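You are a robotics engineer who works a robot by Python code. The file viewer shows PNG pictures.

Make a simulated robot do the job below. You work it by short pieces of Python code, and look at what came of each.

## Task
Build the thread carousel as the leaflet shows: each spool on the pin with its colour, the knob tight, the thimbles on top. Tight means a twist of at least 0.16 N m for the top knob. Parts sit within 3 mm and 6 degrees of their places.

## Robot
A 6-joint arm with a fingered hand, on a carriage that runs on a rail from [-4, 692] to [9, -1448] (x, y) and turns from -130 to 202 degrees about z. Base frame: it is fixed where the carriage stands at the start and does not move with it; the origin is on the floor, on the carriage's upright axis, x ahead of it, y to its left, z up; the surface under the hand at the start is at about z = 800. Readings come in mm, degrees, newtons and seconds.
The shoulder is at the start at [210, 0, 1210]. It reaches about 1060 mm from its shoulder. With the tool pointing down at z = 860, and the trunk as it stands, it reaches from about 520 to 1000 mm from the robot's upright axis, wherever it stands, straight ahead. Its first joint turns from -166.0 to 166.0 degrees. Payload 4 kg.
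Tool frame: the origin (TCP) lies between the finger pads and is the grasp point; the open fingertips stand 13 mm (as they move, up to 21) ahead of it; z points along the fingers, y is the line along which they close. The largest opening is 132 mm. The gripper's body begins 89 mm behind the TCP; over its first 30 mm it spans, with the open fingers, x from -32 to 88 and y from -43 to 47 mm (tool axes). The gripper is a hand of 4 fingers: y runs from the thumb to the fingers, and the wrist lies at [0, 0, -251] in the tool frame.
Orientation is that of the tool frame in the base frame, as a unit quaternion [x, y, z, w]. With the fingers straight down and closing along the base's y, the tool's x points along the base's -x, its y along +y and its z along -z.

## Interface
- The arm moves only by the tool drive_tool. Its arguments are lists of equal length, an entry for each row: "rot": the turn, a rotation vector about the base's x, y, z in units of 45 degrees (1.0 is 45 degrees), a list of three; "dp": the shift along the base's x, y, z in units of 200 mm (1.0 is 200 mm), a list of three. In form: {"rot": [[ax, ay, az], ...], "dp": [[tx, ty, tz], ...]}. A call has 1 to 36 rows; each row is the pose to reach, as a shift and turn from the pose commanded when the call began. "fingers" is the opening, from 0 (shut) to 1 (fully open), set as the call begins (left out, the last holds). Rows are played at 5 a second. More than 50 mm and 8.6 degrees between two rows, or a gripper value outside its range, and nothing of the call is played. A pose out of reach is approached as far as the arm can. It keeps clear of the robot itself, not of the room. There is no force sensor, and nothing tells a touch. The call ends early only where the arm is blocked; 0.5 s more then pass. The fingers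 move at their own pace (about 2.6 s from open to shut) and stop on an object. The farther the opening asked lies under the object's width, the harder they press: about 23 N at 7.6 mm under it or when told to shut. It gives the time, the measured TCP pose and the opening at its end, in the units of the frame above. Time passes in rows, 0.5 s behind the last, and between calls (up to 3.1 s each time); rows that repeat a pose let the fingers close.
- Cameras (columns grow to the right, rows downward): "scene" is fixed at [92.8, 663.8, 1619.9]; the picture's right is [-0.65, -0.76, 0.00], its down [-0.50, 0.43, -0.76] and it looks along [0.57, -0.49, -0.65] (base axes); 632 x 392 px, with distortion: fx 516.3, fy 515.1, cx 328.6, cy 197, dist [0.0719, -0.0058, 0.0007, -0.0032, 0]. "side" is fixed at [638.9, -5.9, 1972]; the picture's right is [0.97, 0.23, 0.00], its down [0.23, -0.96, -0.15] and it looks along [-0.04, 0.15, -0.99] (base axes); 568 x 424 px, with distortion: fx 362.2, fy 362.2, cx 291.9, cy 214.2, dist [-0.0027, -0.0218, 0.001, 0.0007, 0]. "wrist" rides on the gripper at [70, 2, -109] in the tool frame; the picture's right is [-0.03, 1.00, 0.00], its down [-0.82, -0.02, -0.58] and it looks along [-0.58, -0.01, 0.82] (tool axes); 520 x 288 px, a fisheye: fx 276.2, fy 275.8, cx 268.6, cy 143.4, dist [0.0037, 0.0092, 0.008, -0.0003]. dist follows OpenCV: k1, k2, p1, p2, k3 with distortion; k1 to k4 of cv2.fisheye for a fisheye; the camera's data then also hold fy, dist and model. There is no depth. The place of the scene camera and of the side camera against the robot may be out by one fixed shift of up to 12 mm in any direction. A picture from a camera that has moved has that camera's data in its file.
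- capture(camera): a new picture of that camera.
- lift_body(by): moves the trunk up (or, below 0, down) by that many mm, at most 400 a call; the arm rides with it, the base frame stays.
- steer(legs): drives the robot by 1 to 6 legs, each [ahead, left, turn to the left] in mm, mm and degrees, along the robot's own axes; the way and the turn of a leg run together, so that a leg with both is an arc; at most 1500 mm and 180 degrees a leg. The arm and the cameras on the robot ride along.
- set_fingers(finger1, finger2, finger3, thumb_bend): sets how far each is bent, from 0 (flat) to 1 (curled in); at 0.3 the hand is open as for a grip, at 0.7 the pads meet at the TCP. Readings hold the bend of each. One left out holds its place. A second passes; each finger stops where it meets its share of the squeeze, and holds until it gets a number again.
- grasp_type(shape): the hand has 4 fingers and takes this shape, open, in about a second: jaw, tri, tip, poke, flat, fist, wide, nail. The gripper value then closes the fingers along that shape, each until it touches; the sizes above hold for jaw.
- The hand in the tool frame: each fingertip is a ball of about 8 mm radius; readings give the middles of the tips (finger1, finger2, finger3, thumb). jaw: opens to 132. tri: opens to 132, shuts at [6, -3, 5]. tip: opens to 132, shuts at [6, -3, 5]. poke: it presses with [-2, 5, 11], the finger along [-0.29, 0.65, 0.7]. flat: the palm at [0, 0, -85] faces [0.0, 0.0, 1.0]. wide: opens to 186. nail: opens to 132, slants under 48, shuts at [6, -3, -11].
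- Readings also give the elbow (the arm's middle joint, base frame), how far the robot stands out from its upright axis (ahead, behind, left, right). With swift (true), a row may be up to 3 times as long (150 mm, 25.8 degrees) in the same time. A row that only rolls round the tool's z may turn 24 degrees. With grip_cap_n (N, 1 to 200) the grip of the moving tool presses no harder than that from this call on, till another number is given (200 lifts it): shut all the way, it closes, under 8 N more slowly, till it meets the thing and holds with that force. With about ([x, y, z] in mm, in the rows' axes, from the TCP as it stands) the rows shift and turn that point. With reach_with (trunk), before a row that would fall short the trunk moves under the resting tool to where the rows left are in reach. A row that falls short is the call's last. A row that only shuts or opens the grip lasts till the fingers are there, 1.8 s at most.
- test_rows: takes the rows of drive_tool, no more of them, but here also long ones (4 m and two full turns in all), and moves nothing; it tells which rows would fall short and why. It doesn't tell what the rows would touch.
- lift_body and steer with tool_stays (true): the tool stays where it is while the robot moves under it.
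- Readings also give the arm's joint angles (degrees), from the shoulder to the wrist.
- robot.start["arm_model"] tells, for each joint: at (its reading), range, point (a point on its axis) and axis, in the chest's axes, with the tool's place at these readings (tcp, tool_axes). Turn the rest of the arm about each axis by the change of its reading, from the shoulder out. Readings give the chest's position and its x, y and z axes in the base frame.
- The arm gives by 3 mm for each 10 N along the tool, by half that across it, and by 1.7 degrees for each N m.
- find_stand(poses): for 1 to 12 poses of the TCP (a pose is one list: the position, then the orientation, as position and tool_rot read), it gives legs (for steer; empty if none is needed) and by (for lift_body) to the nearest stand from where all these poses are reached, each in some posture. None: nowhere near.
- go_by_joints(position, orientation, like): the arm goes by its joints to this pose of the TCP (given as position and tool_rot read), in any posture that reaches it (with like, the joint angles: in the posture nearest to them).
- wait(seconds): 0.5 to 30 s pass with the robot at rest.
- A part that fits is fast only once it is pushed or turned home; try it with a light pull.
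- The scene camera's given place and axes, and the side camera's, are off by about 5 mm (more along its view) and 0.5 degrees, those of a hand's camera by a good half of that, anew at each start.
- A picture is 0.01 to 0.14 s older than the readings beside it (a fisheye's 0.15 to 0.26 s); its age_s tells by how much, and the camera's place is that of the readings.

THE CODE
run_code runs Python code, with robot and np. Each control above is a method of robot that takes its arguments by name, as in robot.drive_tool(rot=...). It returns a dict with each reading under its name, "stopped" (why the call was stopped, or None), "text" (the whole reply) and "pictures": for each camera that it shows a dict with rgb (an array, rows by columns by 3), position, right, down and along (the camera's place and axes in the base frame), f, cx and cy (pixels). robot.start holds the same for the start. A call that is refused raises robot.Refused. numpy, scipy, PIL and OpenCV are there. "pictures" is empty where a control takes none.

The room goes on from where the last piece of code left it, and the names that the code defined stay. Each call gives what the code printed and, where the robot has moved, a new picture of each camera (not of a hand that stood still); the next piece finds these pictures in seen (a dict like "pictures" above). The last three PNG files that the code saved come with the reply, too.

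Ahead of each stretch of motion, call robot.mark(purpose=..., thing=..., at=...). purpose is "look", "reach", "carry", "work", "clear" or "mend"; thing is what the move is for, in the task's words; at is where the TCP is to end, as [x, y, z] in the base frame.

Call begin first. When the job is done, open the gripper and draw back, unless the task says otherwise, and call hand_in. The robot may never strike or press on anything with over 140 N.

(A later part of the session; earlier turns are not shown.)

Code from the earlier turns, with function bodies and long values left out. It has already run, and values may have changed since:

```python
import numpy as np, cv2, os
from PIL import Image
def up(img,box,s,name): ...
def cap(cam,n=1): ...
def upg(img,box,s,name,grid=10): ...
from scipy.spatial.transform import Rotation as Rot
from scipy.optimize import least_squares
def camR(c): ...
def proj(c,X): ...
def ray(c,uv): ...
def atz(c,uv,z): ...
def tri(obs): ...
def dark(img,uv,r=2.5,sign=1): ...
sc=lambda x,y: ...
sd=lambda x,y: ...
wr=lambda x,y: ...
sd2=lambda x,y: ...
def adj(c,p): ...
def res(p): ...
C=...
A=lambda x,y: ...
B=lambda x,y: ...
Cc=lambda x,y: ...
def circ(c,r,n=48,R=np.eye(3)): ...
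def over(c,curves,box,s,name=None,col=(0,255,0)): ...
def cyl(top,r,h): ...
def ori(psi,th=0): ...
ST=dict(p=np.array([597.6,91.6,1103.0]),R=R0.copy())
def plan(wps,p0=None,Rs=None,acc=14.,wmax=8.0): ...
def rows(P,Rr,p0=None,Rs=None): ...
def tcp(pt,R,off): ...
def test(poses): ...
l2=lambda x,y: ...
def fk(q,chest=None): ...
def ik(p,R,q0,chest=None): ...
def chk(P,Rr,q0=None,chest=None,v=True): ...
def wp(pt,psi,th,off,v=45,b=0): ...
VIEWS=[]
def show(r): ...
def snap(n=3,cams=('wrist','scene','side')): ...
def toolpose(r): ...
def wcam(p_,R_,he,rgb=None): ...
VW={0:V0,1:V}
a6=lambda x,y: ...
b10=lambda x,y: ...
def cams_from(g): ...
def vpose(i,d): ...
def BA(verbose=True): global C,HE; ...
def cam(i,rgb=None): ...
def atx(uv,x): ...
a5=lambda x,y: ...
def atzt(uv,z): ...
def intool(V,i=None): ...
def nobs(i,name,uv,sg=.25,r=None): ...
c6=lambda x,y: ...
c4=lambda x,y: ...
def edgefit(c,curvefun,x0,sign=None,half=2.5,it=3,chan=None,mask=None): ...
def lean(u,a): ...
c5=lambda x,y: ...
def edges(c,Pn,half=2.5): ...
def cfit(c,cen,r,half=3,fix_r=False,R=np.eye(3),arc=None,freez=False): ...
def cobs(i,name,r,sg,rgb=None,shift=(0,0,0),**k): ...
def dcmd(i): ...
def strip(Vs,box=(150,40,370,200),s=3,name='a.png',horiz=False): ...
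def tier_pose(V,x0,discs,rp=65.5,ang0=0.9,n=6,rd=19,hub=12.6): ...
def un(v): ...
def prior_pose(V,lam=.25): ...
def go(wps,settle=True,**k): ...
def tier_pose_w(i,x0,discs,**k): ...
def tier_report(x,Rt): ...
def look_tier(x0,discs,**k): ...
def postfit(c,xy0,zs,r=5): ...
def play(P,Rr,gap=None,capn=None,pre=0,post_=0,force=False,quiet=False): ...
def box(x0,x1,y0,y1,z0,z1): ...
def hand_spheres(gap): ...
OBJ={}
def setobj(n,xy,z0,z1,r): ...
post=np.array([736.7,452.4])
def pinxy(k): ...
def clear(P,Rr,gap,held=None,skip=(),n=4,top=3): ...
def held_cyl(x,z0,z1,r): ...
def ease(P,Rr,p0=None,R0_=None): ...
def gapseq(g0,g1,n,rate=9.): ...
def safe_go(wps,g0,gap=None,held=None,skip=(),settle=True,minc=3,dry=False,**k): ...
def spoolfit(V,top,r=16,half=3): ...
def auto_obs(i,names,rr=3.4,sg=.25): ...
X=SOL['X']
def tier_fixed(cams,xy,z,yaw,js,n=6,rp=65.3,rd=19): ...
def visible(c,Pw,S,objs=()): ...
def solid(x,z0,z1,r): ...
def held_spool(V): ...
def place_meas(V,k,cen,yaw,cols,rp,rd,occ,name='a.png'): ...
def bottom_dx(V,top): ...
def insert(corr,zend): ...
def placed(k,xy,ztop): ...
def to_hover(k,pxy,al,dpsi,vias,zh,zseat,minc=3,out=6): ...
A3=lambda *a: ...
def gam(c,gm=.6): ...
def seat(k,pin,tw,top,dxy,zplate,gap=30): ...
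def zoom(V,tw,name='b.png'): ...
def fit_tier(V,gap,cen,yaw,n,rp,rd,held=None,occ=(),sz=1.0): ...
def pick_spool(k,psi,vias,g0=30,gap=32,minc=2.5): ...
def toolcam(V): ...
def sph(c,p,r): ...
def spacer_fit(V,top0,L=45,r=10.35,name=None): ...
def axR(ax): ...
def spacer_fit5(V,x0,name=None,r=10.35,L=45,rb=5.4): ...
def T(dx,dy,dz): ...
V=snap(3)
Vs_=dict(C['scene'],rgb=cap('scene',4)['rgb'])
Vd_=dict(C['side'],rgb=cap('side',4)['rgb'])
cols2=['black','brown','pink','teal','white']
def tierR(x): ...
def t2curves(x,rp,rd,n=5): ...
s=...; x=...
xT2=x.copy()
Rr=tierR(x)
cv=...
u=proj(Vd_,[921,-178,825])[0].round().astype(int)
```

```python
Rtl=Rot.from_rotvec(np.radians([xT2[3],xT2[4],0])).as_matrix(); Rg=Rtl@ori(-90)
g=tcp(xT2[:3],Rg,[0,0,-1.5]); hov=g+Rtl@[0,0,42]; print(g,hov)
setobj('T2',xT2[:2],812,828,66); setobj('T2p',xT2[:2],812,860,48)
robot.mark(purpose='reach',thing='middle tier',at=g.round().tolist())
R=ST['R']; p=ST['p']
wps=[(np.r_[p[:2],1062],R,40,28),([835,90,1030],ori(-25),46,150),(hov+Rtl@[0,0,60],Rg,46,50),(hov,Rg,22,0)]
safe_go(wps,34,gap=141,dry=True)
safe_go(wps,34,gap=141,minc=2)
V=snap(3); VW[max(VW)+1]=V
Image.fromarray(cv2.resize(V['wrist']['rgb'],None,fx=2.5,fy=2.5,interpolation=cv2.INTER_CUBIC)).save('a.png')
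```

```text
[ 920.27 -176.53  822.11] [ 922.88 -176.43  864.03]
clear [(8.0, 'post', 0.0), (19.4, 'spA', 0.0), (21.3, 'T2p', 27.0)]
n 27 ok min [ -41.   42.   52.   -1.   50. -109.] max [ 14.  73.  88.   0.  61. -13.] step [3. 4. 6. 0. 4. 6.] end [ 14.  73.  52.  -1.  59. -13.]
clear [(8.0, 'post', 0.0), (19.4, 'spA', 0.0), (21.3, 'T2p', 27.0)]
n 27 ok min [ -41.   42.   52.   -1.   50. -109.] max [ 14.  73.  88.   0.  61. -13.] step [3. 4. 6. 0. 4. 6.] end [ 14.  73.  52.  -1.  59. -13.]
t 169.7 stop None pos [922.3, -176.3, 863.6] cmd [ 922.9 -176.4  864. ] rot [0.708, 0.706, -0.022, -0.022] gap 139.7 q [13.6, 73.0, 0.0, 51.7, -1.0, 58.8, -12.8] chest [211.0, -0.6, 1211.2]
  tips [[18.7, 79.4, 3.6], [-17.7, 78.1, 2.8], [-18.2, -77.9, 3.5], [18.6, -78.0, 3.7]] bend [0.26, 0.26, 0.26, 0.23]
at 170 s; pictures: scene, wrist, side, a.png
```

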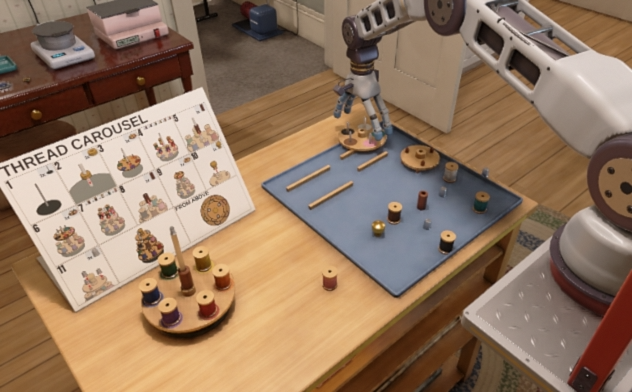

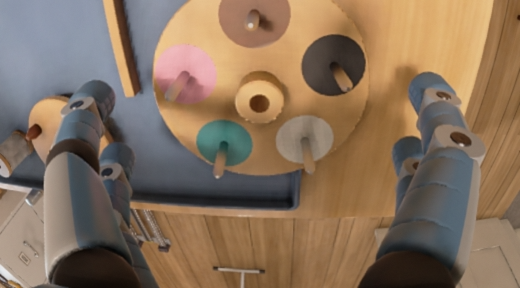

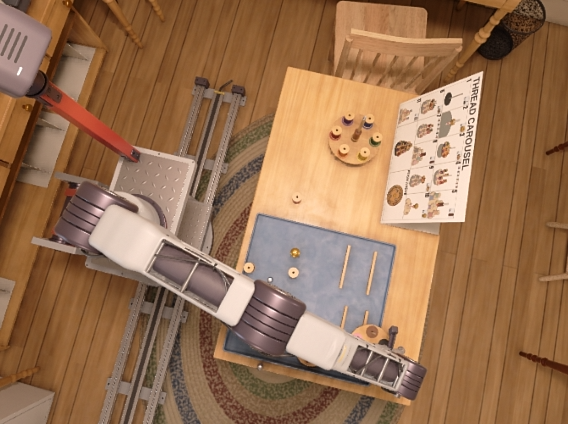

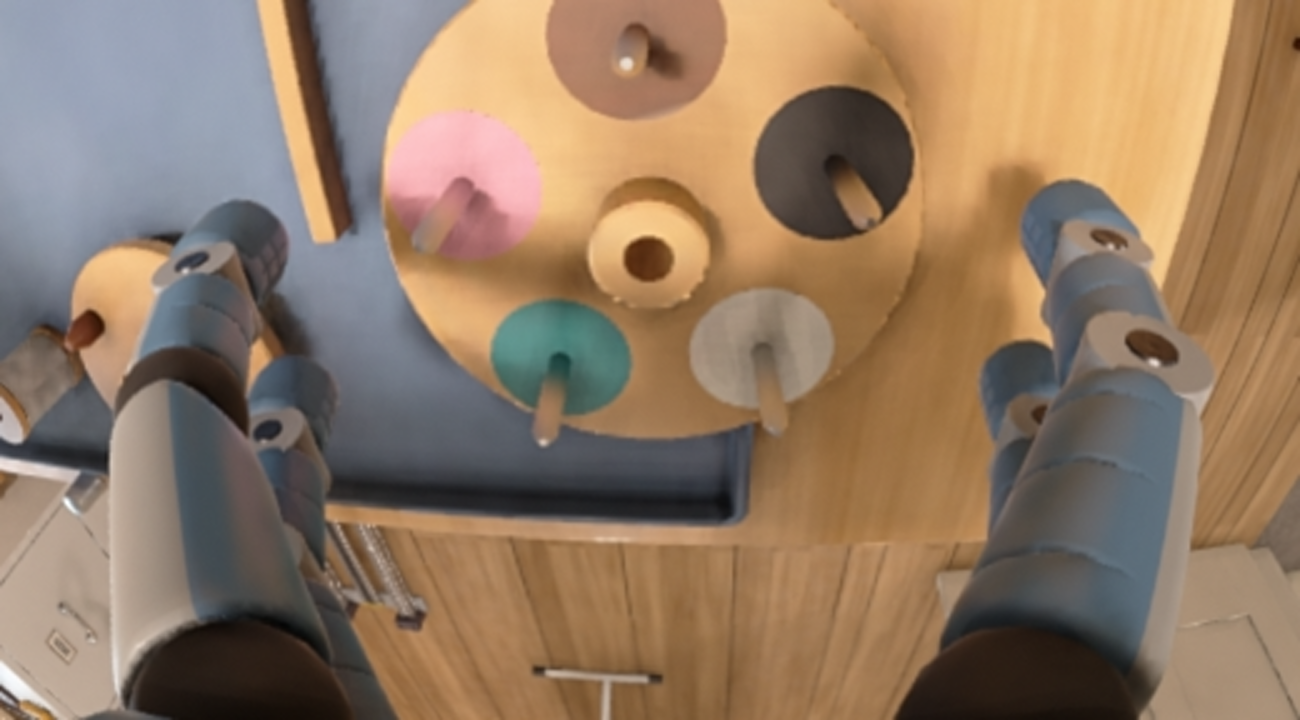

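```python
def tier6(V,x0,rp=45,rd=19,n=5,gap=140,hub=True,name=None,rpl=66):
    pt,Rt=V['cmd']; c=wcam(pt,Rt,HE,V['wrist']['rgb']); S=hand_spheres(gap)[:72]; S[:,3]+=1.5; S=np.c_[pt+S[:,:3]@Rt.T,S[:,3]]
    def curves(x):
        Rr=tierR(x); return t2curves(x,rp,rd,n)+([circ(x[:3]+16*Rr[:,2],5.42,60,Rr)] if hub else [])
    x=np.array(x0[:6],float)
    for h in(5,3,2,1.8):
        cu=np.array(curves(x)); E=[edges(c,u,h) for u in cu]; ok=np.array([e[2]&visible(c,u,S,[]) for e,u in zip(E,cu)]); tg=np.array([e[0] for e in E])[ok]; N=np.array([e[1] for e in E])[ok]
        s=least_squares(lambda y:((proj(c,np.array(curves(y))[ok])-tg)*N).sum(1),x,loss='cauchy',f_scale=.3); x=s.x
    Rr=tierR(x); print('  tier',x,'res',np.median(np.abs(s.fun)).round(2),'tool',Rt.T@(x[:3]-pt),'axis(tool,deg)',np.degrees(Rt.T@Rr[:,2])[:2])
    if name: over(c,curves(x)+[circ(x[:3],rpl,96,Rr)],(60,0,460,260),3,name)
    return x,c
x,c=tier6(V,xT2,name='a.png'); xT2w=x
print(cfit(c,x[:3],66,R=tierR(x),arc=lambda uv:uv[:,1]>75))
for uv in ([125.5,96],[133.5,96],[103,0],[113,0]): print(atz(c,uv,817))
for uv in ([140.5,92],[123.5,0]): print(atz(c,uv,806))
for j,uv in enumerate([[348,88],[250.3,25.5],[168,99],[217.5,177],[310.5,173]]):
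    Rr=tierR(x); b=x[:3]+Rr@[45*np.cos(2*np.pi*j/5),45*np.sin(2*np.pi*j/5),0]; hs=np.arange(20,45,.5); d=np.linalg.norm(proj(c,b+hs[:,None]*Rr[:,2])-uv,axis=1); print(cols2[j],hs[d.argmin()],d.min().round(1))
```

```text
tier [ 919.75 -175.65  823.52   -0.19    3.58   19.92] res 0.18 tool [ 0.88 -0.61 40.62] axis(tool,deg) [0.04 0.02]
(array([ 919.78, -175.6 ,  823.52]), np.float64(65.21074153666758), np.float64(0.2278901843029053), np.float64(0.5257731958762887))
[ 825.31 -179.38  817.  ]
[ 831.96 -179.73  817.  ]
[ 824.71 -112.15  817.  ]
[ 832.19 -113.58  817.  ]
[ 831.46 -181.94  806.  ]
[ 832.89 -115.41  806.  ]
black 31.5 0.6
brown 32.5 0.2
pink 32.0 0.3
teal 32.5 0.9
white 32.5 0.2
at 170 s; pictures: a.png
```

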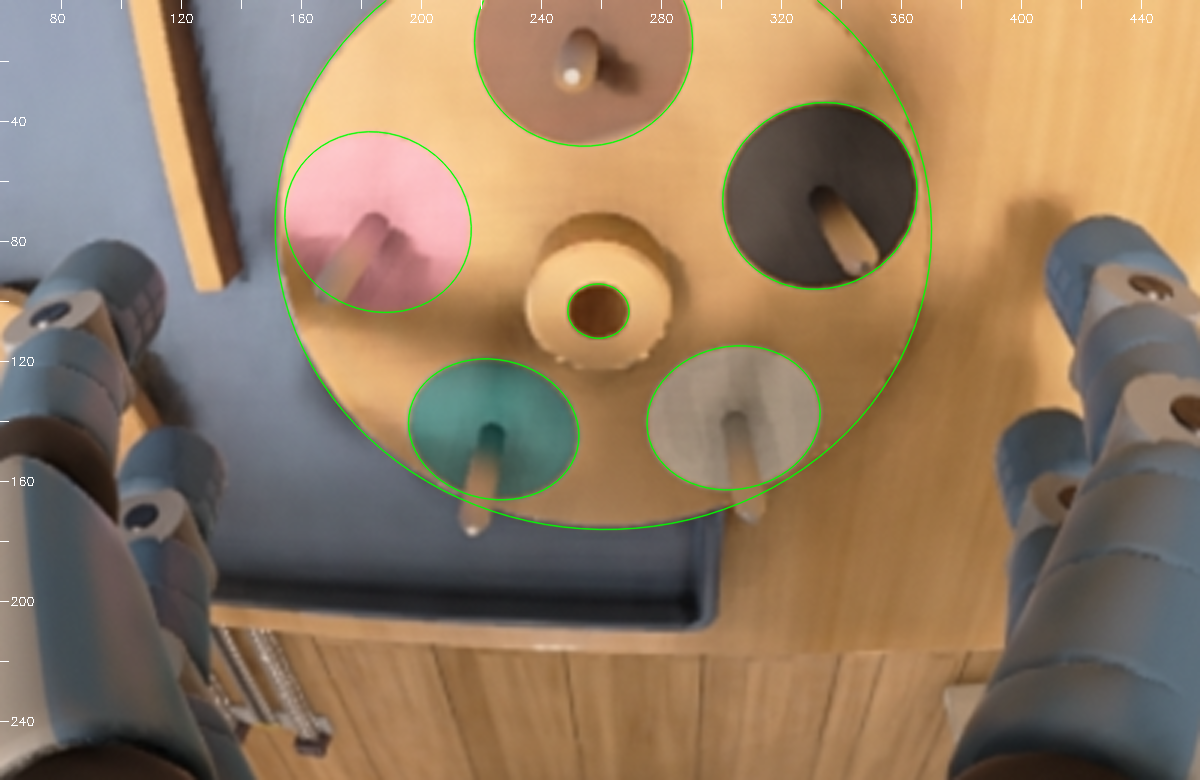

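```python
g=tcp(xT2w[:3],Rg,[0,0,-1.5]); print(g)
go([(g,Rg,16,0)],gap=136)
V0=snap(2,('wrist',)); x0,c=tier6(V0,xT2w,gap=136)
if np.abs(x0[:3]-xT2w[:3]).max()<2.5:
    play([g],[Rg],gap=0,capn=12,quiet=True)
    V=snap(3,('wrist',)); x1,c=tier6(V,x0,gap=124,name='a.png')
```

```text
[ 919.65 -175.66  822.02]
n 5 ok min [ 14.  74.  50.  -1.  56. -13.] max [ 14.  77.  52.  -1.  58. -13.] step [0. 1. 0. 0. 1. 0.] end [ 14.  77.  50.  -1.  56. -13.]
t 170.8 stop None pos [919.6, -176.1, 821.4] cmd [ 919.7 -175.7  822. ] rot [0.708, 0.706, -0.022, -0.022] gap 132.9 q [13.6, 76.7, 0.0, 50.4, -1.1, 56.4, -12.8] chest [210.8, -0.6, 1211.2]
  tips [[18.0, 76.9, 3.7], [-17.9, 76.4, 3.7], [-18.5, -74.4, 5.9], [18.4, -76.3, 3.5]] bend [0.29, 0.28, 0.29, 0.3]
  tier [ 920.18 -176.58  822.13   -0.23    3.56   19.91] res 0.19 tool [-0.92  0.52 -0.14] axis(tool,deg) [0.08 0.  ]
t 172.0 stop None pos [919.8, -174.7, 821.6] cmd [ 919.7 -175.7  822. ] rot [0.708, 0.706, -0.022, -0.022] gap 120.1 q [13.6, 76.8, 0.0, 50.4, -1.0, 56.3, -12.8] chest [211.0, -0.6, 1211.2]
  tips [[17.9, 65.9, 6.1], [-18.7, 66.9, 6.5], [-17.4, -66.5, 4.4], [18.7, -67.2, 6.3]] bend [0.35, 0.34, 0.34, 0.33]
  tier [ 920.04 -176.75  824.36   -0.26    3.4    20.02] res 0.18 tool [-1.1   0.24 -2.35] axis(tool,deg) [ 0.11 -0.16]
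at 172 s; pictures: scene, wrist, side, a.png
```

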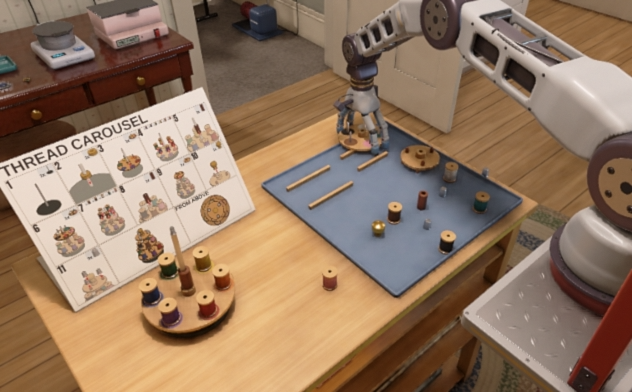

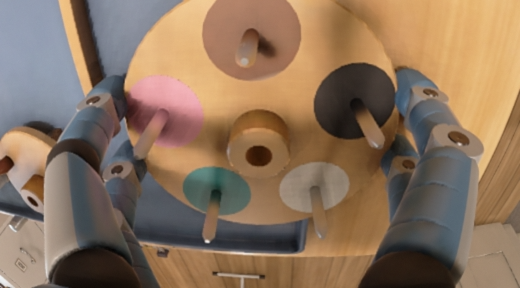

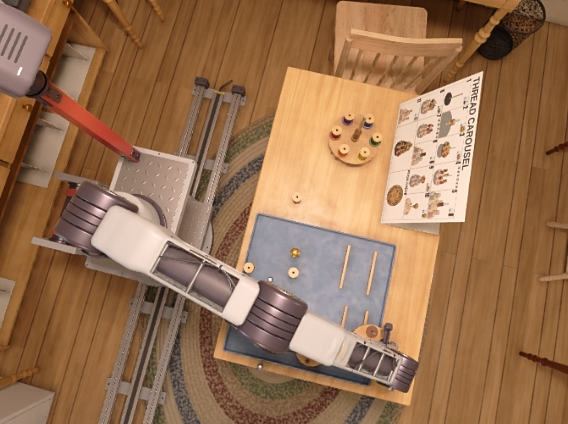

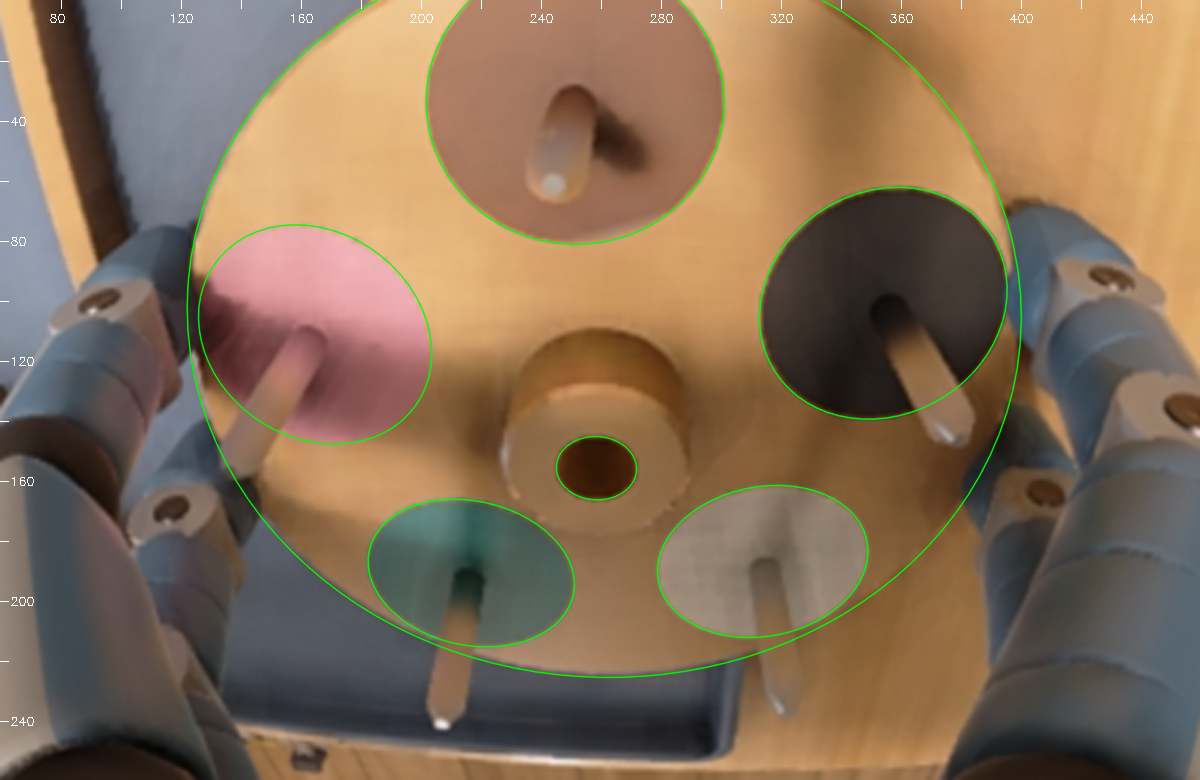

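```python
robot.mark(purpose='carry',thing='middle tier',at=[737,452,930])
def held_tier(V,xt,**k):
    # xt: previous pose in tool frame (pos, R)
    pt,Rt=V['cmd']; Rr=Rt@xt[1]; ax=Rr[:,2]; rv=np.cross([0,0,1],ax); rv=rv/max(np.linalg.norm(rv),1e-9)*np.arccos(np.clip(ax[2],-1,1))
    yaw=(Rot.from_rotvec(rv).inv()*Rot.from_matrix(Rr)).as_euler('zyx',degrees=True)[0]
    x,c=tier6(V,np.r_[pt+Rt@xt[0],np.degrees(rv[:2]),yaw],**k); return x,(Rt.T@(x[:3]-pt),Rt.T@tierR(x))
xt=(Rg.T@(x1[:3]-g),Rg.T@tierR(x1))
go([(g+[0,0,6],Rg,6,0),(g+[0,0,22],Rg,14,0)],settle=False,pre=1)
V=snap(2,('wrist',)); x2,xt2=held_tier(V,xt,gap=118)
if np.abs(xt2[0]-xt[0]).max()<3:
    Rp=ori(-70); hov=np.r_[post,1021]-np.r_[(Rp@xt2[0])[:2],0]
    HT=np.vstack([held_cyl(0,-2,6,66),held_cyl(0,-2,6,40),held_cyl(0,-2,6,15)])
    safe_go([(g+[-8,10,110],ori(-88),36,70),(hov+[25,-130,26],Rp,44,80),(hov+[0,0,18],Rp,26,14),(hov,Rp,10,0)],118,held=HT,skip=('T2','T2p'),minc=2)
    V=snap(3); VW[max(VW)+1]=V; x3,xt3=held_tier(V,xt2,gap=118,name='a.png')
    pt,Rt=V['cmd']; cv=[circ(np.r_[post,z],r) for z,r in((997,5),(950,5),(901.7,10.3))]+[circ(x3[:3],65.5,96),circ(x3[:3]+[0,0,16],5.4)]+t2curves(x3,45,19)
    u=proj(V['scene'],np.r_[post,990])[0].round().astype(int); over(gam(V['scene'],.8),cv,(u[0]-55,u[1]-55,u[0]+55,u[1]+55),8,'b.png')
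```

```text
n 4 ok min [ 14.  74.  50.  -1.  56. -13.] max [ 14.  77.  52.  -1.  57. -13.] step [0. 1. 1. 0. 0. 0.] end [ 14.  74.  52.  -1.  57. -13.]
t 173.3 stop None pos [919.6, -176.4, 844.3] cmd [ 919.7 -175.7  844. ] rot [0.708, 0.706, -0.022, -0.022] gap 119.7 q [13.6, 74.4, 0.0, 51.9, -1.0, 57.1, -12.8] chest [211.0, -0.6, 1211.2]
  tips [[17.9, 65.9, 6.1], [-18.7, 66.9, 6.5], [-18.5, -66.6, 5.3], [18.7, -66.0, 6.3]] bend [0.35, 0.34, 0.34, 0.34]
  tier [ 919.71 -176.59  845.89   -0.94    3.46   20.08] res 0.19 tool [-0.94 -0.05 -1.87] axis(tool,deg) [ 0.8 -0.1]
clear [(7.3, 'post', 24.0), (44.8, 'T3', 0.0), (84.6, 'leaflet', 10.5)]
n 24 ok min [-41.  42.  54.  -1.  46. -14.] max [14. 73. 90.  0. 58. 21.] step [4. 5. 6. 0. 2. 2.] end [-41.  52.  71.   0.  57.  21.]
t 178.3 stop None pos [736.6, 453.6, 1021.8] cmd [ 736.4  453.3 1021. ] rot [0.574, 0.819, 0.001, 0.0] gap 119.6 q [-40.7, 51.5, 0.0, 71.3, 0.0, 57.1, 20.7] chest [210.9, -0.6, 1211.2]
  tips [[17.9, 65.9, 6.1], [-18.7, 66.9, 6.5], [-18.5, -66.6, 5.3], [18.7, -66.0, 6.3]] bend [0.35, 0.34, 0.34, 0.34]
  tier [ 737.01  452.52 1022.72   -0.7    -0.66   40.19] res 0.19 tool [-0.93  0.28 -1.72] axis(tool,deg) [ 0.89 -0.38]
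at 178 s; pictures: scene, wrist, side, a.png, b.png
```

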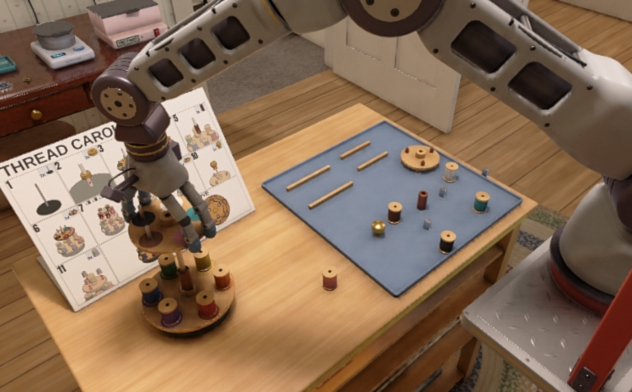

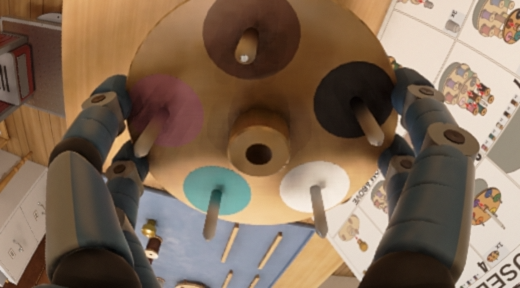

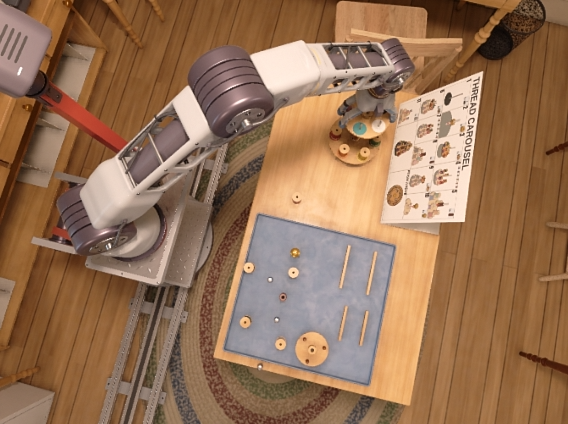

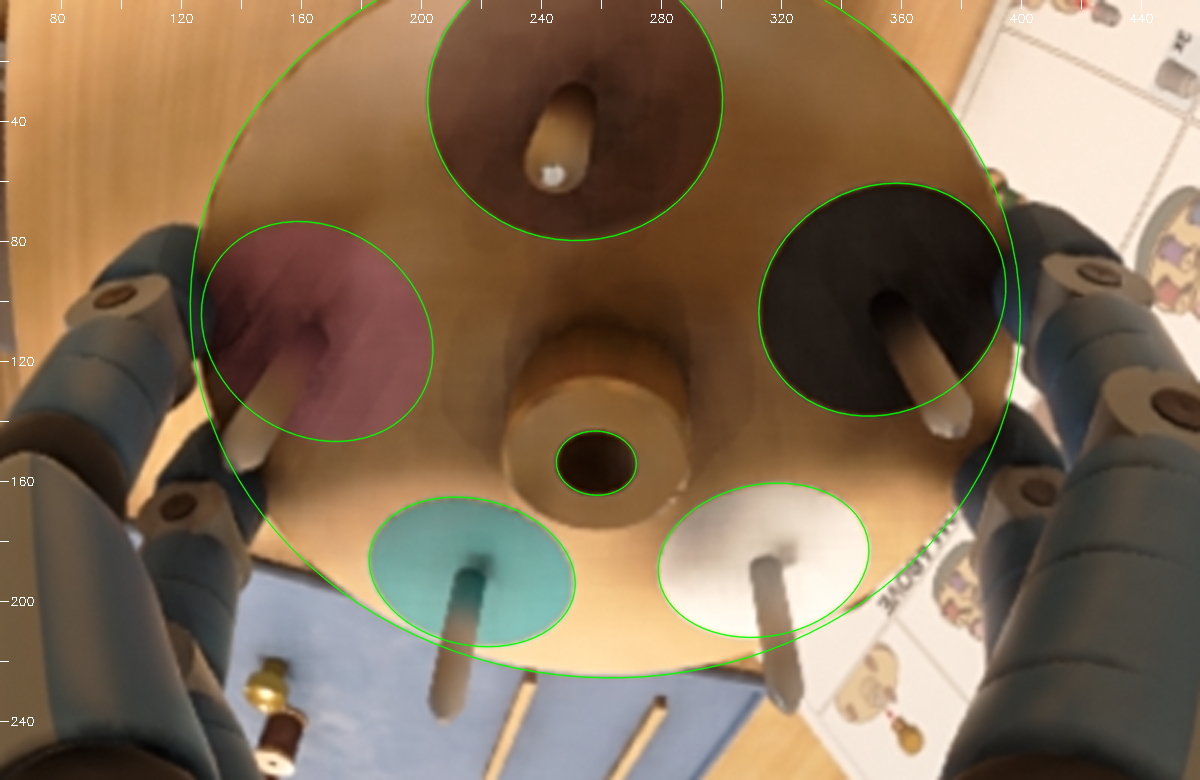

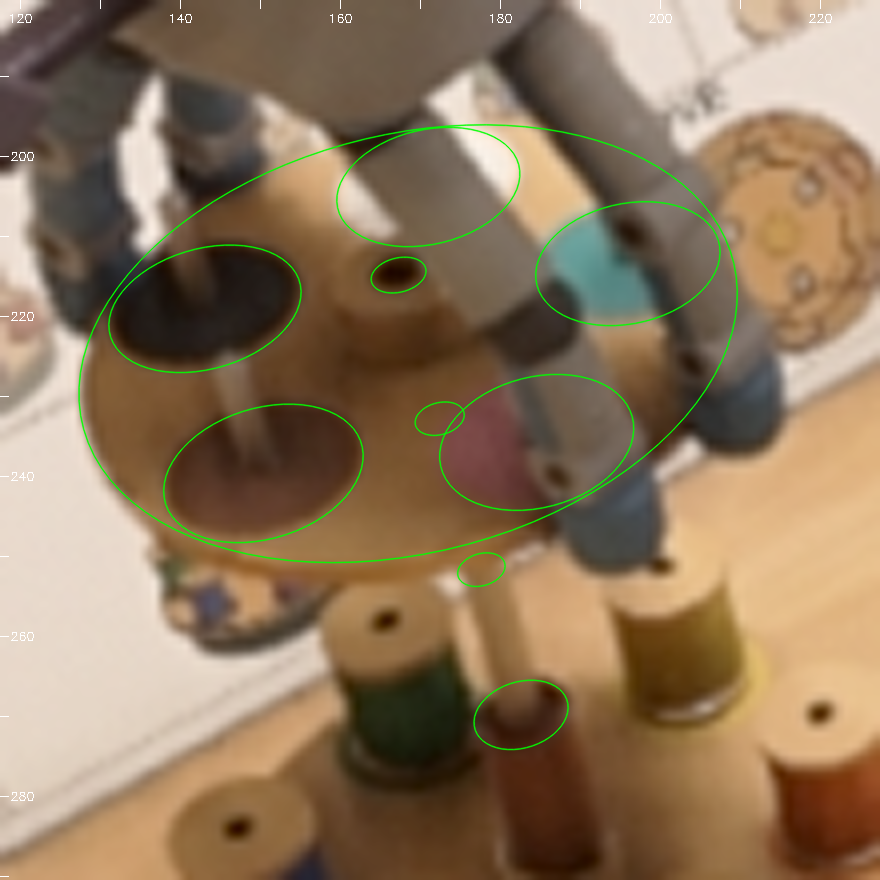

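```python
Rl=Rot.from_rotvec(np.radians([-x3[3],-x3[4],0])).as_matrix()@ST['R']
def at(z): return np.r_[736.8,452.3,z]-Rl@xt3[0]
go([(at(1018),Rl,4,1),(at(1008),Rl,5,0),(at(996),Rl,6,0)],settle=False)
V=snap(3); x4,xt4=held_tier(V,xt3,gap=118,name='a.png')
ok=np.abs(xt4[0]-xt3[0]).max()<2 and np.degrees(Rot.from_matrix(xt4[1].T@xt3[1]).magnitude())<2
print(ok)
```

```text
n 6 ok min [-41.  52.  71.   1.  55.  20.] max [-40.  53.  72.   1.  57.  20.] step [0. 0. 0. 1. 0. 1.] end [-40.  53.  72.   1.  55.  20.]
t 179.9 stop None pos [736.0, 452.8, 995.4] cmd [736.2 453.1 994.3] rot [0.574, 0.819, 0.001, -0.005] gap 119.5 q [-40.5, 53.4, 0.0, 72.0, 0.9, 54.6, 20.0] chest [210.9, -0.6, 1211.2]
  tips [[17.9, 65.9, 6.1], [-18.7, 66.9, 6.5], [-18.5, -66.6, 5.3], [18.7, -66.0, 6.3]] bend [0.35, 0.34, 0.34, 0.34]
  tier [736.8  452.32 996.    -0.13  -0.02  40.19] res 0.19 tool [-0.91  0.29 -1.72] axis(tool,deg) [ 1.02 -0.35]
True
at 180 s; pictures: scene, wrist, side, a.png
```

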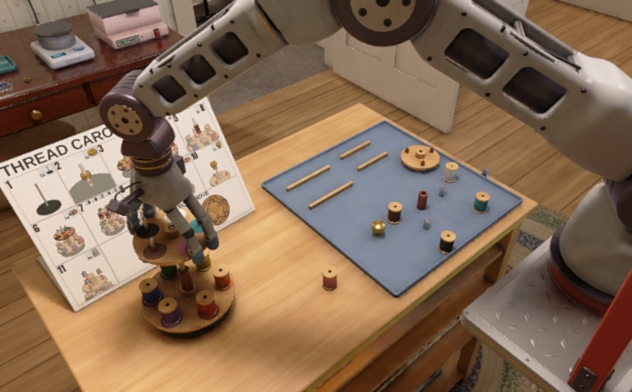

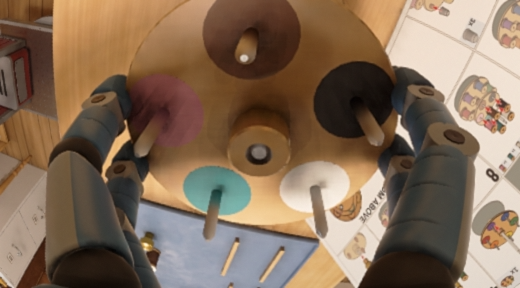

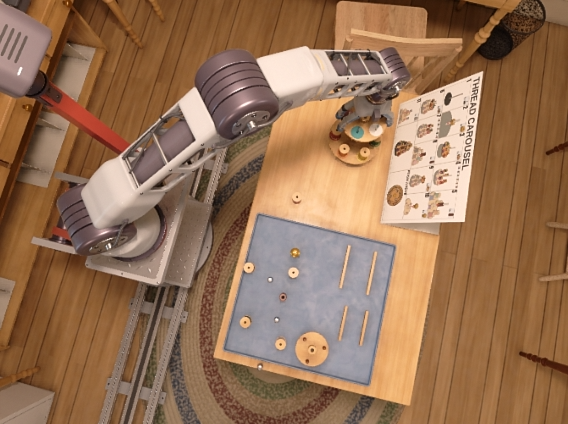

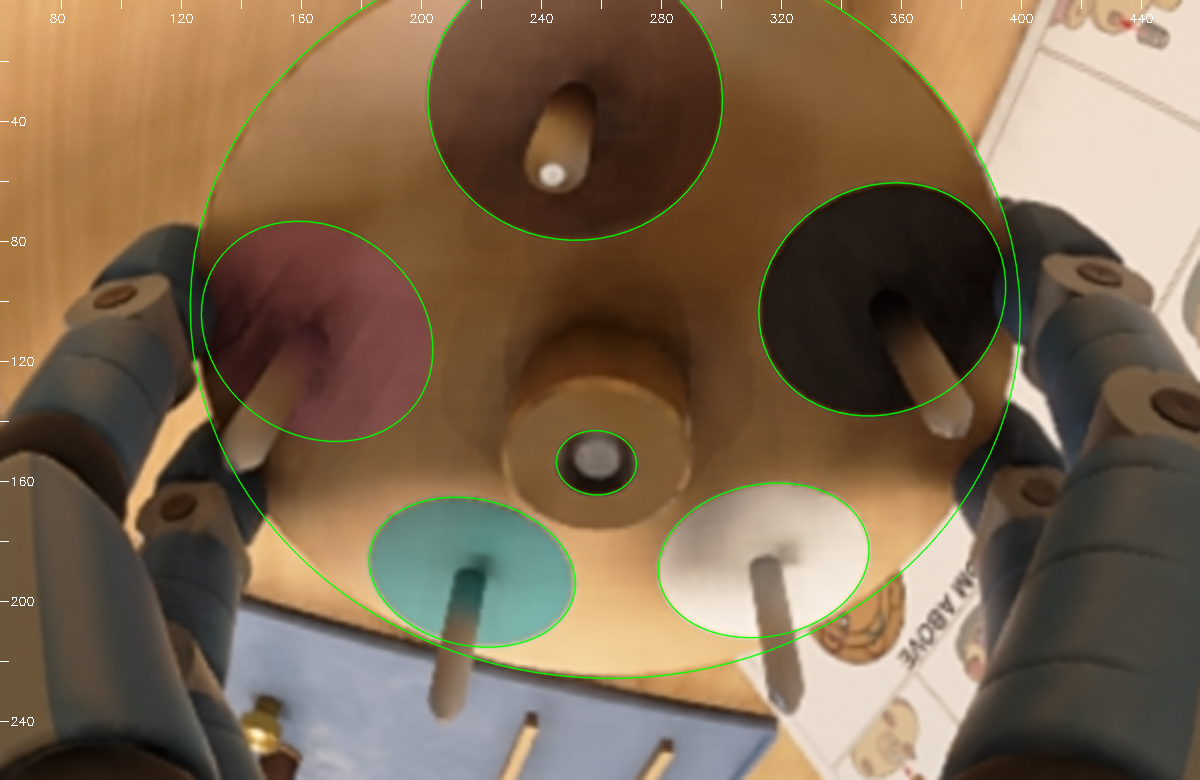

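```python
go([(at(931.7),Rl,20,0)],settle=False)
robot.mark(purpose='clear',thing='middle tier',at=[736,453,1050])
play([ST['p']],[Rl],gap=140,capn=200,quiet=True)
V=snap(3); x5,c=tier6(V,[*post,909.5,0,0,40.2],gap=140,hub=False,name='a.png')
cv=[circ(x5[:3],65.5,96)]+t2curves(x5,45,19)
u=proj(V['scene'],np.r_[post,910])[0].round().astype(int); over(gam(V['scene'],.8),cv,(u[0]-55,u[1]-55,u[0]+55,u[1]+55),8,'b.png')
```

```text
n 5 ok min [-40.  54.  72.   1.  49.  20.] max [-40.  59.  72.   1.  54.  20.] step [0. 1. 0. 0. 1. 0.] end [-40.  59.  72.   1.  49.  20.]
t 181.2 stop None pos [735.3, 453.4, 929.3] cmd [736.2 453.1 930. ] rot [0.574, 0.819, 0.001, -0.005] gap 119.5 q [-40.5, 58.7, 0.0, 72.1, 1.0, 49.2, 19.9] chest [211.0, -0.6, 1211.2]
  tips [[17.9, 65.9, 6.1], [-18.7, 66.9, 6.5], [-18.5, -66.6, 5.3], [18.4, -65.7, 5.8]] bend [0.35, 0.34, 0.34, 0.34]
t 182.8 stop None pos [735.9, 453.0, 931.2] cmd [736.2 453.1 930. ] rot [0.574, 0.819, 0.002, -0.005] gap 136.6 q [-40.5, 58.6, 0.0, 72.2, 1.0, 49.2, 19.9] chest [210.9, -0.6, 1211.2]
  tips [[17.3, 78.4, 3.7], [-18.1, 78.0, 3.3], [-17.9, -77.2, 3.2], [19.0, -76.9, 2.5]] bend [0.27, 0.27, 0.27, 0.28]
  tier [736.68 452.32 911.16   0.04   0.12  41.66] res 0.2 tool [-1.19  0.31 18.83] axis(tool,deg) [ 0.81 -0.28]
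at 183 s; pictures: scene, wrist, side, a.png, b.png
```

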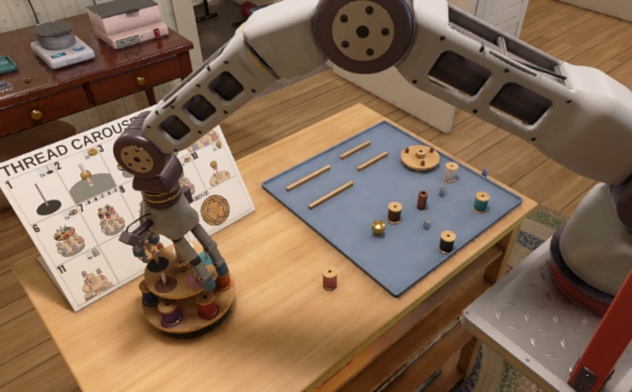

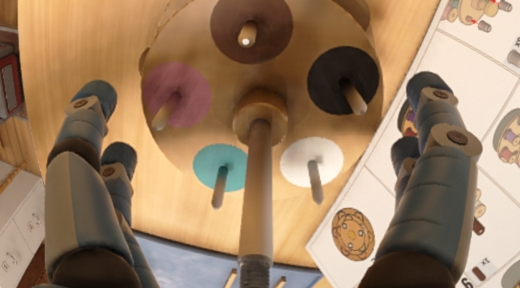

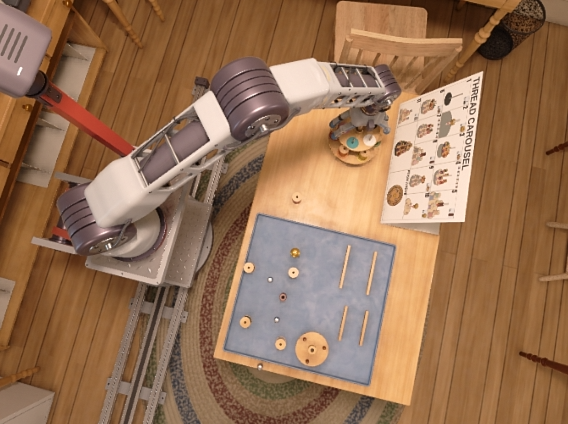

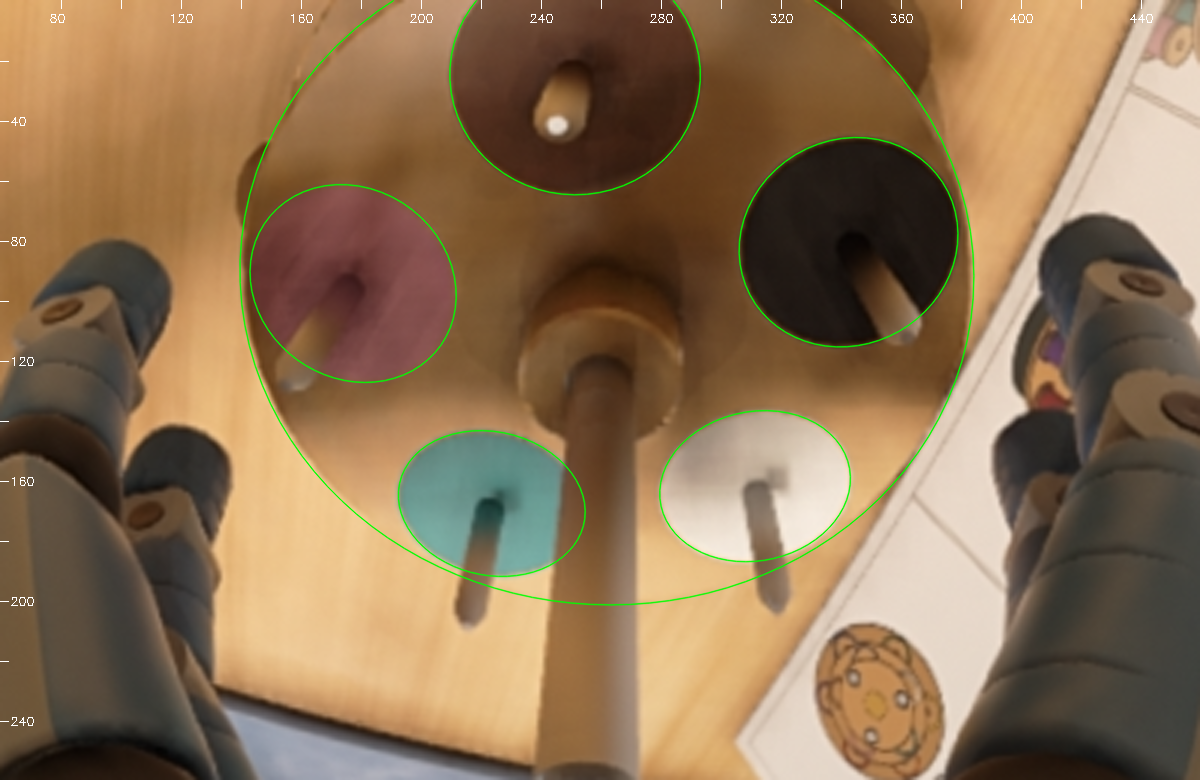

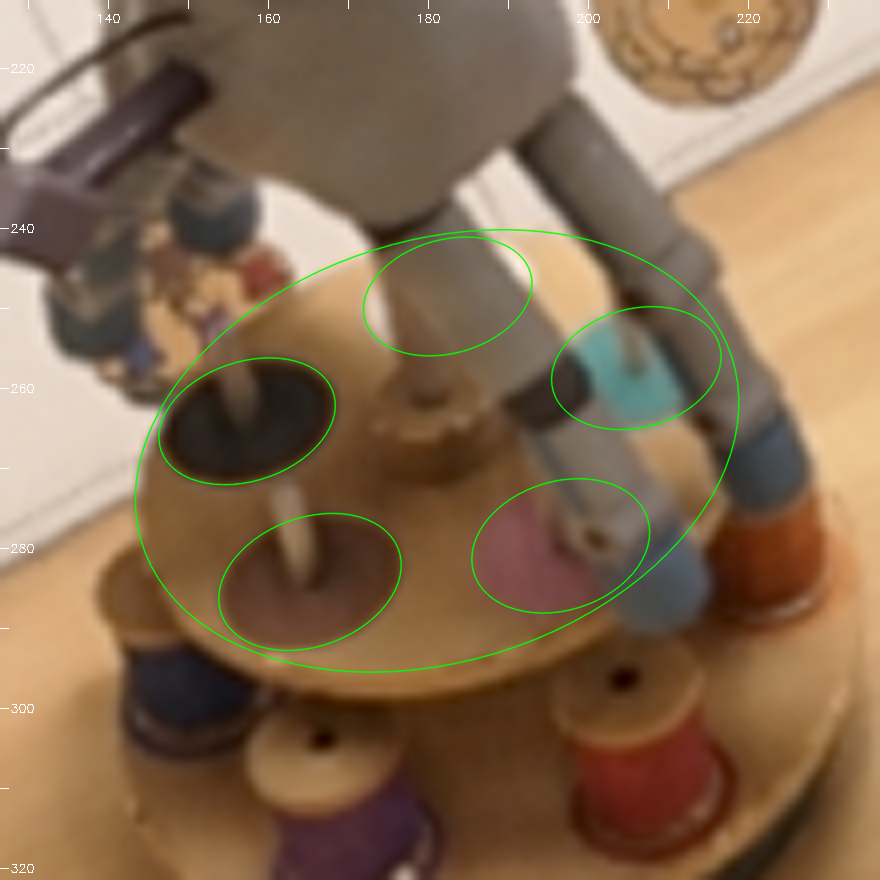

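```python
zT2=911.0; yawT2=41.7; OBJ.pop('T2p',None)
setobj('T2',post,903,zT2,66); setobj('T2hub',post,zT2,zT2+16,12.8)
def pin2(k): a=np.radians(yawT2+72*cols2.index(k)); return post+45*np.array([np.cos(a),np.sin(a)])
for k in cols2: setobj('pin_'+k,pin2(k),zT2,zT2+33,2.6)
import copy
OB0=copy.deepcopy(OBJ)
for k in ['white','black','brown','pink','teal']:
    al=yawT2+72*cols2.index(k)-180
    print(k,al)
    for dpsi in ((0,15,25,30,35) if k!='teal' else (-20,-25,-30,-35,-40,-90)):
        R=ori(al+dpsi); out=[]
        for gp,dz in ((5,0),(24,0),(24,6)):
            P=[np.r_[pin2(k),zT2+36.2+dz+z] for z in (0,10,20,40)]
            out.append(clear(P,[R]*4,gp,skip=(k,'pin_'+k),top=2))
        print('  ',dpsi,[[(a,b) for a,b,_ in o] for o in out])
    placed(k,pin2(k),zT2+42)
OBJ.clear(); OBJ.update(OB0)
for k in cols2:
    print(k,[(psi,clear([X[k]-[0,0,5.6],X[k]+[0,0,30]],[ori(psi)]*2,32,skip=(k,),top=1)[0][:2]) for psi in (-150,-120,-90,-60,-30,0)])
```

```text
white 149.7
   0 [[(9.2, 'pin_black'), (9.2, 'pin_teal')], [(7.4, 'pin_black'), (7.4, 'pin_teal')], [(11.2, 'pin_black'), (11.2, 'pin_teal')]]
   15 [[(10.3, 'T2hub'), (10.4, 'pin_black')], [(6.4, 'pin_black'), (11.2, 'T2hub')], [(11.5, 'pin_black'), (12.3, 'post')]]
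   25 [[(8.3, 'post'), (9.6, 'T2hub')], [(8.3, 'post'), (8.7, 'T2hub')], [(8.3, 'post'), (13.8, 'pin_black')]]
   30 [[(6.4, 'post'), (9.5, 'T2hub')], [(6.5, 'post'), (7.8, 'T2hub')], [(6.5, 'post'), (13.3, 'T2hub')]]
   35 [[(3.6, 'post'), (9.6, 'T2hub')], [(4.4, 'post'), (7.2, 'T2hub')], [(4.4, 'post'), (12.8, 'T2hub')]]
black -138.3
   0 [[(-6.6, 'white'), (9.2, 'pin_brown')], [(-8.2, 'white'), (7.4, 'pin_brown')], [(-4.6, 'white'), (11.2, 'pin_brown')]]
   15 [[(-2.4, 'white'), (10.3, 'T2hub')], [(-1.9, 'white'), (6.4, 'pin_brown')], [(-1.0, 'white'), (11.5, 'pin_brown')]]
   25 [[(2.5, 'white'), (8.3, 'post')], [(3.2, 'white'), (8.3, 'post')], [(3.2, 'white'), (8.3, 'post')]]
   30 [[(5.2, 'white'), (6.4, 'post')], [(5.3, 'white'), (6.5, 'post')], [(5.3, 'white'), (6.5, 'post')]]
   35 [[(3.6, 'post'), (7.0, 'white')], [(4.4, 'post'), (7.0, 'white')], [(4.4, 'post'), (7.0, 'white')]]
brown -66.3
   0 [[(-6.6, 'black'), (9.2, 'pin_pink')], [(-8.2, 'black'), (7.4, 'pin_pink')], [(-4.6, 'black'), (11.2, 'pin_pink')]]
   15 [[(-2.4, 'black'), (10.3, 'T2hub')], [(-1.9, 'black'), (6.4, 'pin_pink')], [(-1.0, 'black'), (11.5, 'pin_pink')]]
   25 [[(2.5, 'black'), (8.3, 'post')], [(3.2, 'black'), (8.3, 'post')], [(3.2, 'black'), (8.3, 'post')]]
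   30 [[(5.2, 'black'), (6.4, 'post')], [(5.3, 'black'), (6.5, 'post')], [(5.3, 'black'), (6.5, 'post')]]
   35 [[(3.6, 'post'), (7.0, 'black')], [(4.4, 'post'), (7.0, 'black')], [(4.4, 'post'), (7.0, 'black')]]
pink 5.699999999999989
   0 [[(-6.6, 'brown'), (9.2, 'pin_teal')], [(-8.2, 'brown'), (7.4, 'pin_teal')], [(-4.6, 'brown'), (11.2, 'pin_teal')]]
   15 [[(-2.4, 'brown'), (10.3, 'T2hub')], [(-1.9, 'brown'), (6.4, 'pin_teal')], [(-1.0, 'brown'), (11.5, 'pin_teal')]]
   25 [[(2.5, 'brown'), (8.3, 'post')], [(3.2, 'brown'), (8.3, 'post')], [(3.2, 'brown'), (8.3, 'post')]]
   30 [[(5.2, 'brown'), (6.4, 'post')], [(5.3, 'brown'), (6.5, 'post')], [(5.3, 'brown'), (6.5, 'post')]]
   35 [[(3.6, 'post'), (7.0, 'brown')], [(4.4, 'post'), (7.0, 'brown')], [(4.4, 'post'), (7.0, 'brown')]]
teal 77.69999999999999
   -20 [[(-3.7, 'pink'), (-0.1, 'white')], [(-6.2, 'pink'), (0.8, 'white')], [(-2.2, 'pink'), (1.2, 'white')]]
   -25 [[(-1.6, 'pink'), (2.5, 'white')], [(-5.8, 'pink'), (3.2, 'white')], [(-0.9, 'pink'), (3.2, 'white')]]
   -30 [[(0.8, 'pink'), (5.2, 'white')], [(-4.0, 'pink'), (5.3, 'white')], [(0.9, 'pink'), (5.3, 'white')]]
   -35 [[(3.2, 'pink'), (3.6, 'post')], [(-1.3, 'pink'), (4.4, 'post')], [(2.6, 'pink'), (4.4, 'post')]]
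   -40 [[(1.0, 'post'), (1.7, 'pink')], [(-3.0, 'pink'), (2.0, 'post')], [(1.5, 'pink'), (2.0, 'post')]]
   -90 [[(-1.0, 'pink'), (-1.0, 'white')], [(-0.3, 'pink'), (-0.3, 'white')], [(0.3, 'pink'), (0.3, 'white')]]
black [(-150, (23.8, 'th1')), (-120, (21.8, 'th1')), (-90, (21.3, 'th1')), (-60, (24.5, 'th1')), (-30, (35.3, 'th1')), (0, (34.2, 'th1'))]
brown [(-150, (1.3, 'knob')), (-120, (5.9, 'knob')), (-90, (19.7, 'knob')), (-60, (14.7, 'knob')), (-30, (2.2, 'knob')), (0, (3.7, 'knob'))]
pink [(-150, (102.3, 'knob')), (-120, (109.5, 'knob')), (-90, (127.4, 'knob')), (-60, (122.4, 'knob')), (-30, (106.3, 'knob')), (0, (103.2, 'knob'))]
teal [(-150, (53.7, 'th2')), (-120, (40.9, 'th2')), (-90, (36.6, 'th2')), (-60, (37.2, 'th2')), (-30, (39.6, 'th2')), (0, (52.4, 'th2'))]
white [(-150, (8.0, 'T3')), (-120, (-0.5, 'T3')), (-90, (2.9, 'T3')), (-60, (-0.6, 'T3')), (-30, (5.6, 'T3')), (0, (18.7, 'th2'))]
at 183 s; pictures: none, as the robot has not moved
```

```python
p=ST['p']; R=ST['R']
g,R=pick_spool('white',-165,[(np.r_[p[:2],1062],R,40,28),([690,60,1000],ori(-125),46,150)],g0=138)
k='white'; al=yawT2+72*cols2.index(k)-180-360
V=to_hover(k,pin2(k),al,25,[(g+[0,10,100],R,38,60),([775,330,1022],None,46,70)],zT2+77,zT2+36)
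xt_,pin,tw,top=place_meas(V,k,np.r_[post,zT2],yawT2,cols2,45,19,['post','T2hub'])
zoom(V,tw)
```

```text
clear [(4.0, 'post', 0.0), (10.2, 'T2', 0.0), (15.1, 'T3', 23.5)]
n 24 ok min [-40.  32.  71.   0.  16.  20.] max [ 27.  58. 120.   1.  59.  48.] step [5. 4. 8. 0. 5. 3.] end [ 27.  52. 112.   0.  16.  48.]
t 188.0 stop None pos [654.4, -229.8, 842.7] cmd [ 655.9 -227.9  841.5] rot [0.991, 0.131, 0.0, 0.001] gap 31.5 q [27.2, 51.4, 0.0, 112.5, -0.1, 16.0, 47.9] chest [210.8, -0.6, 1211.3]
  tips [[18.4, 24.2, 5.3], [-18.0, 23.6, 4.5], [-18.1, -24.7, 4.6], [18.4, -23.2, 5.0]] bend [0.6, 0.61, 0.6, 0.61]
t 189.6 stop None pos [654.3, -229.3, 842.2] cmd [ 655.9 -227.9  841.5] rot [0.991, 0.131, 0.0, 0.001] gap 4.2 q [27.2, 51.5, 0.0, 112.5, -0.1, 16.0, 47.9] chest [210.9, -0.6, 1211.2]
  tips [[17.8, 11.7, 5.0], [-18.5, 9.8, 4.5], [-17.9, -6.7, 5.2], [18.6, -8.3, 5.0]] bend [0.69, 0.69, 0.71, 0.69]
  held [ 0.31  1.81 -5.2 ] 0.17363894272304298
clear [(8.3, 'post', 23.0), (13.6, 'pin_white', 23.0), (15.1, 'T3', 0.0)]
n 23 ok min [-37.  35.  67.   0.  17.  48.] max [ 27.  56. 118.   0.  58. 133.] step [5. 4. 6. 0. 4. 7.] end [-37.  56.  67.   0.  56. 133.]
t 194.4 stop None pos [776.0, 430.1, 989.2] cmd [775.6 429.7 988. ] rot [0.999, -0.047, 0.0, 0.002] gap 3.0 q [-37.2, 56.1, 0.0, 67.1, -0.1, 56.9, 132.8] chest [210.9, -0.6, 1211.2]
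  tips [[18.5, 9.5, 3.7], [-18.0, 8.2, 4.6], [-18.4, -7.2, 3.9], [18.3, -6.7, 3.7]] bend [0.7, 0.7, 0.71, 0.7]
  tier [735.66 452.52 908.38  42.12] pts [21  3  5  1 28] res 0.08
  spool top (tool) [ 0.96  0.68 -7.21] 0.16  pin [774.68 430.1  908.38]  corr [-1.77  1.17]
at 194 s; pictures: scene, wrist, side, a.png, b.png
```

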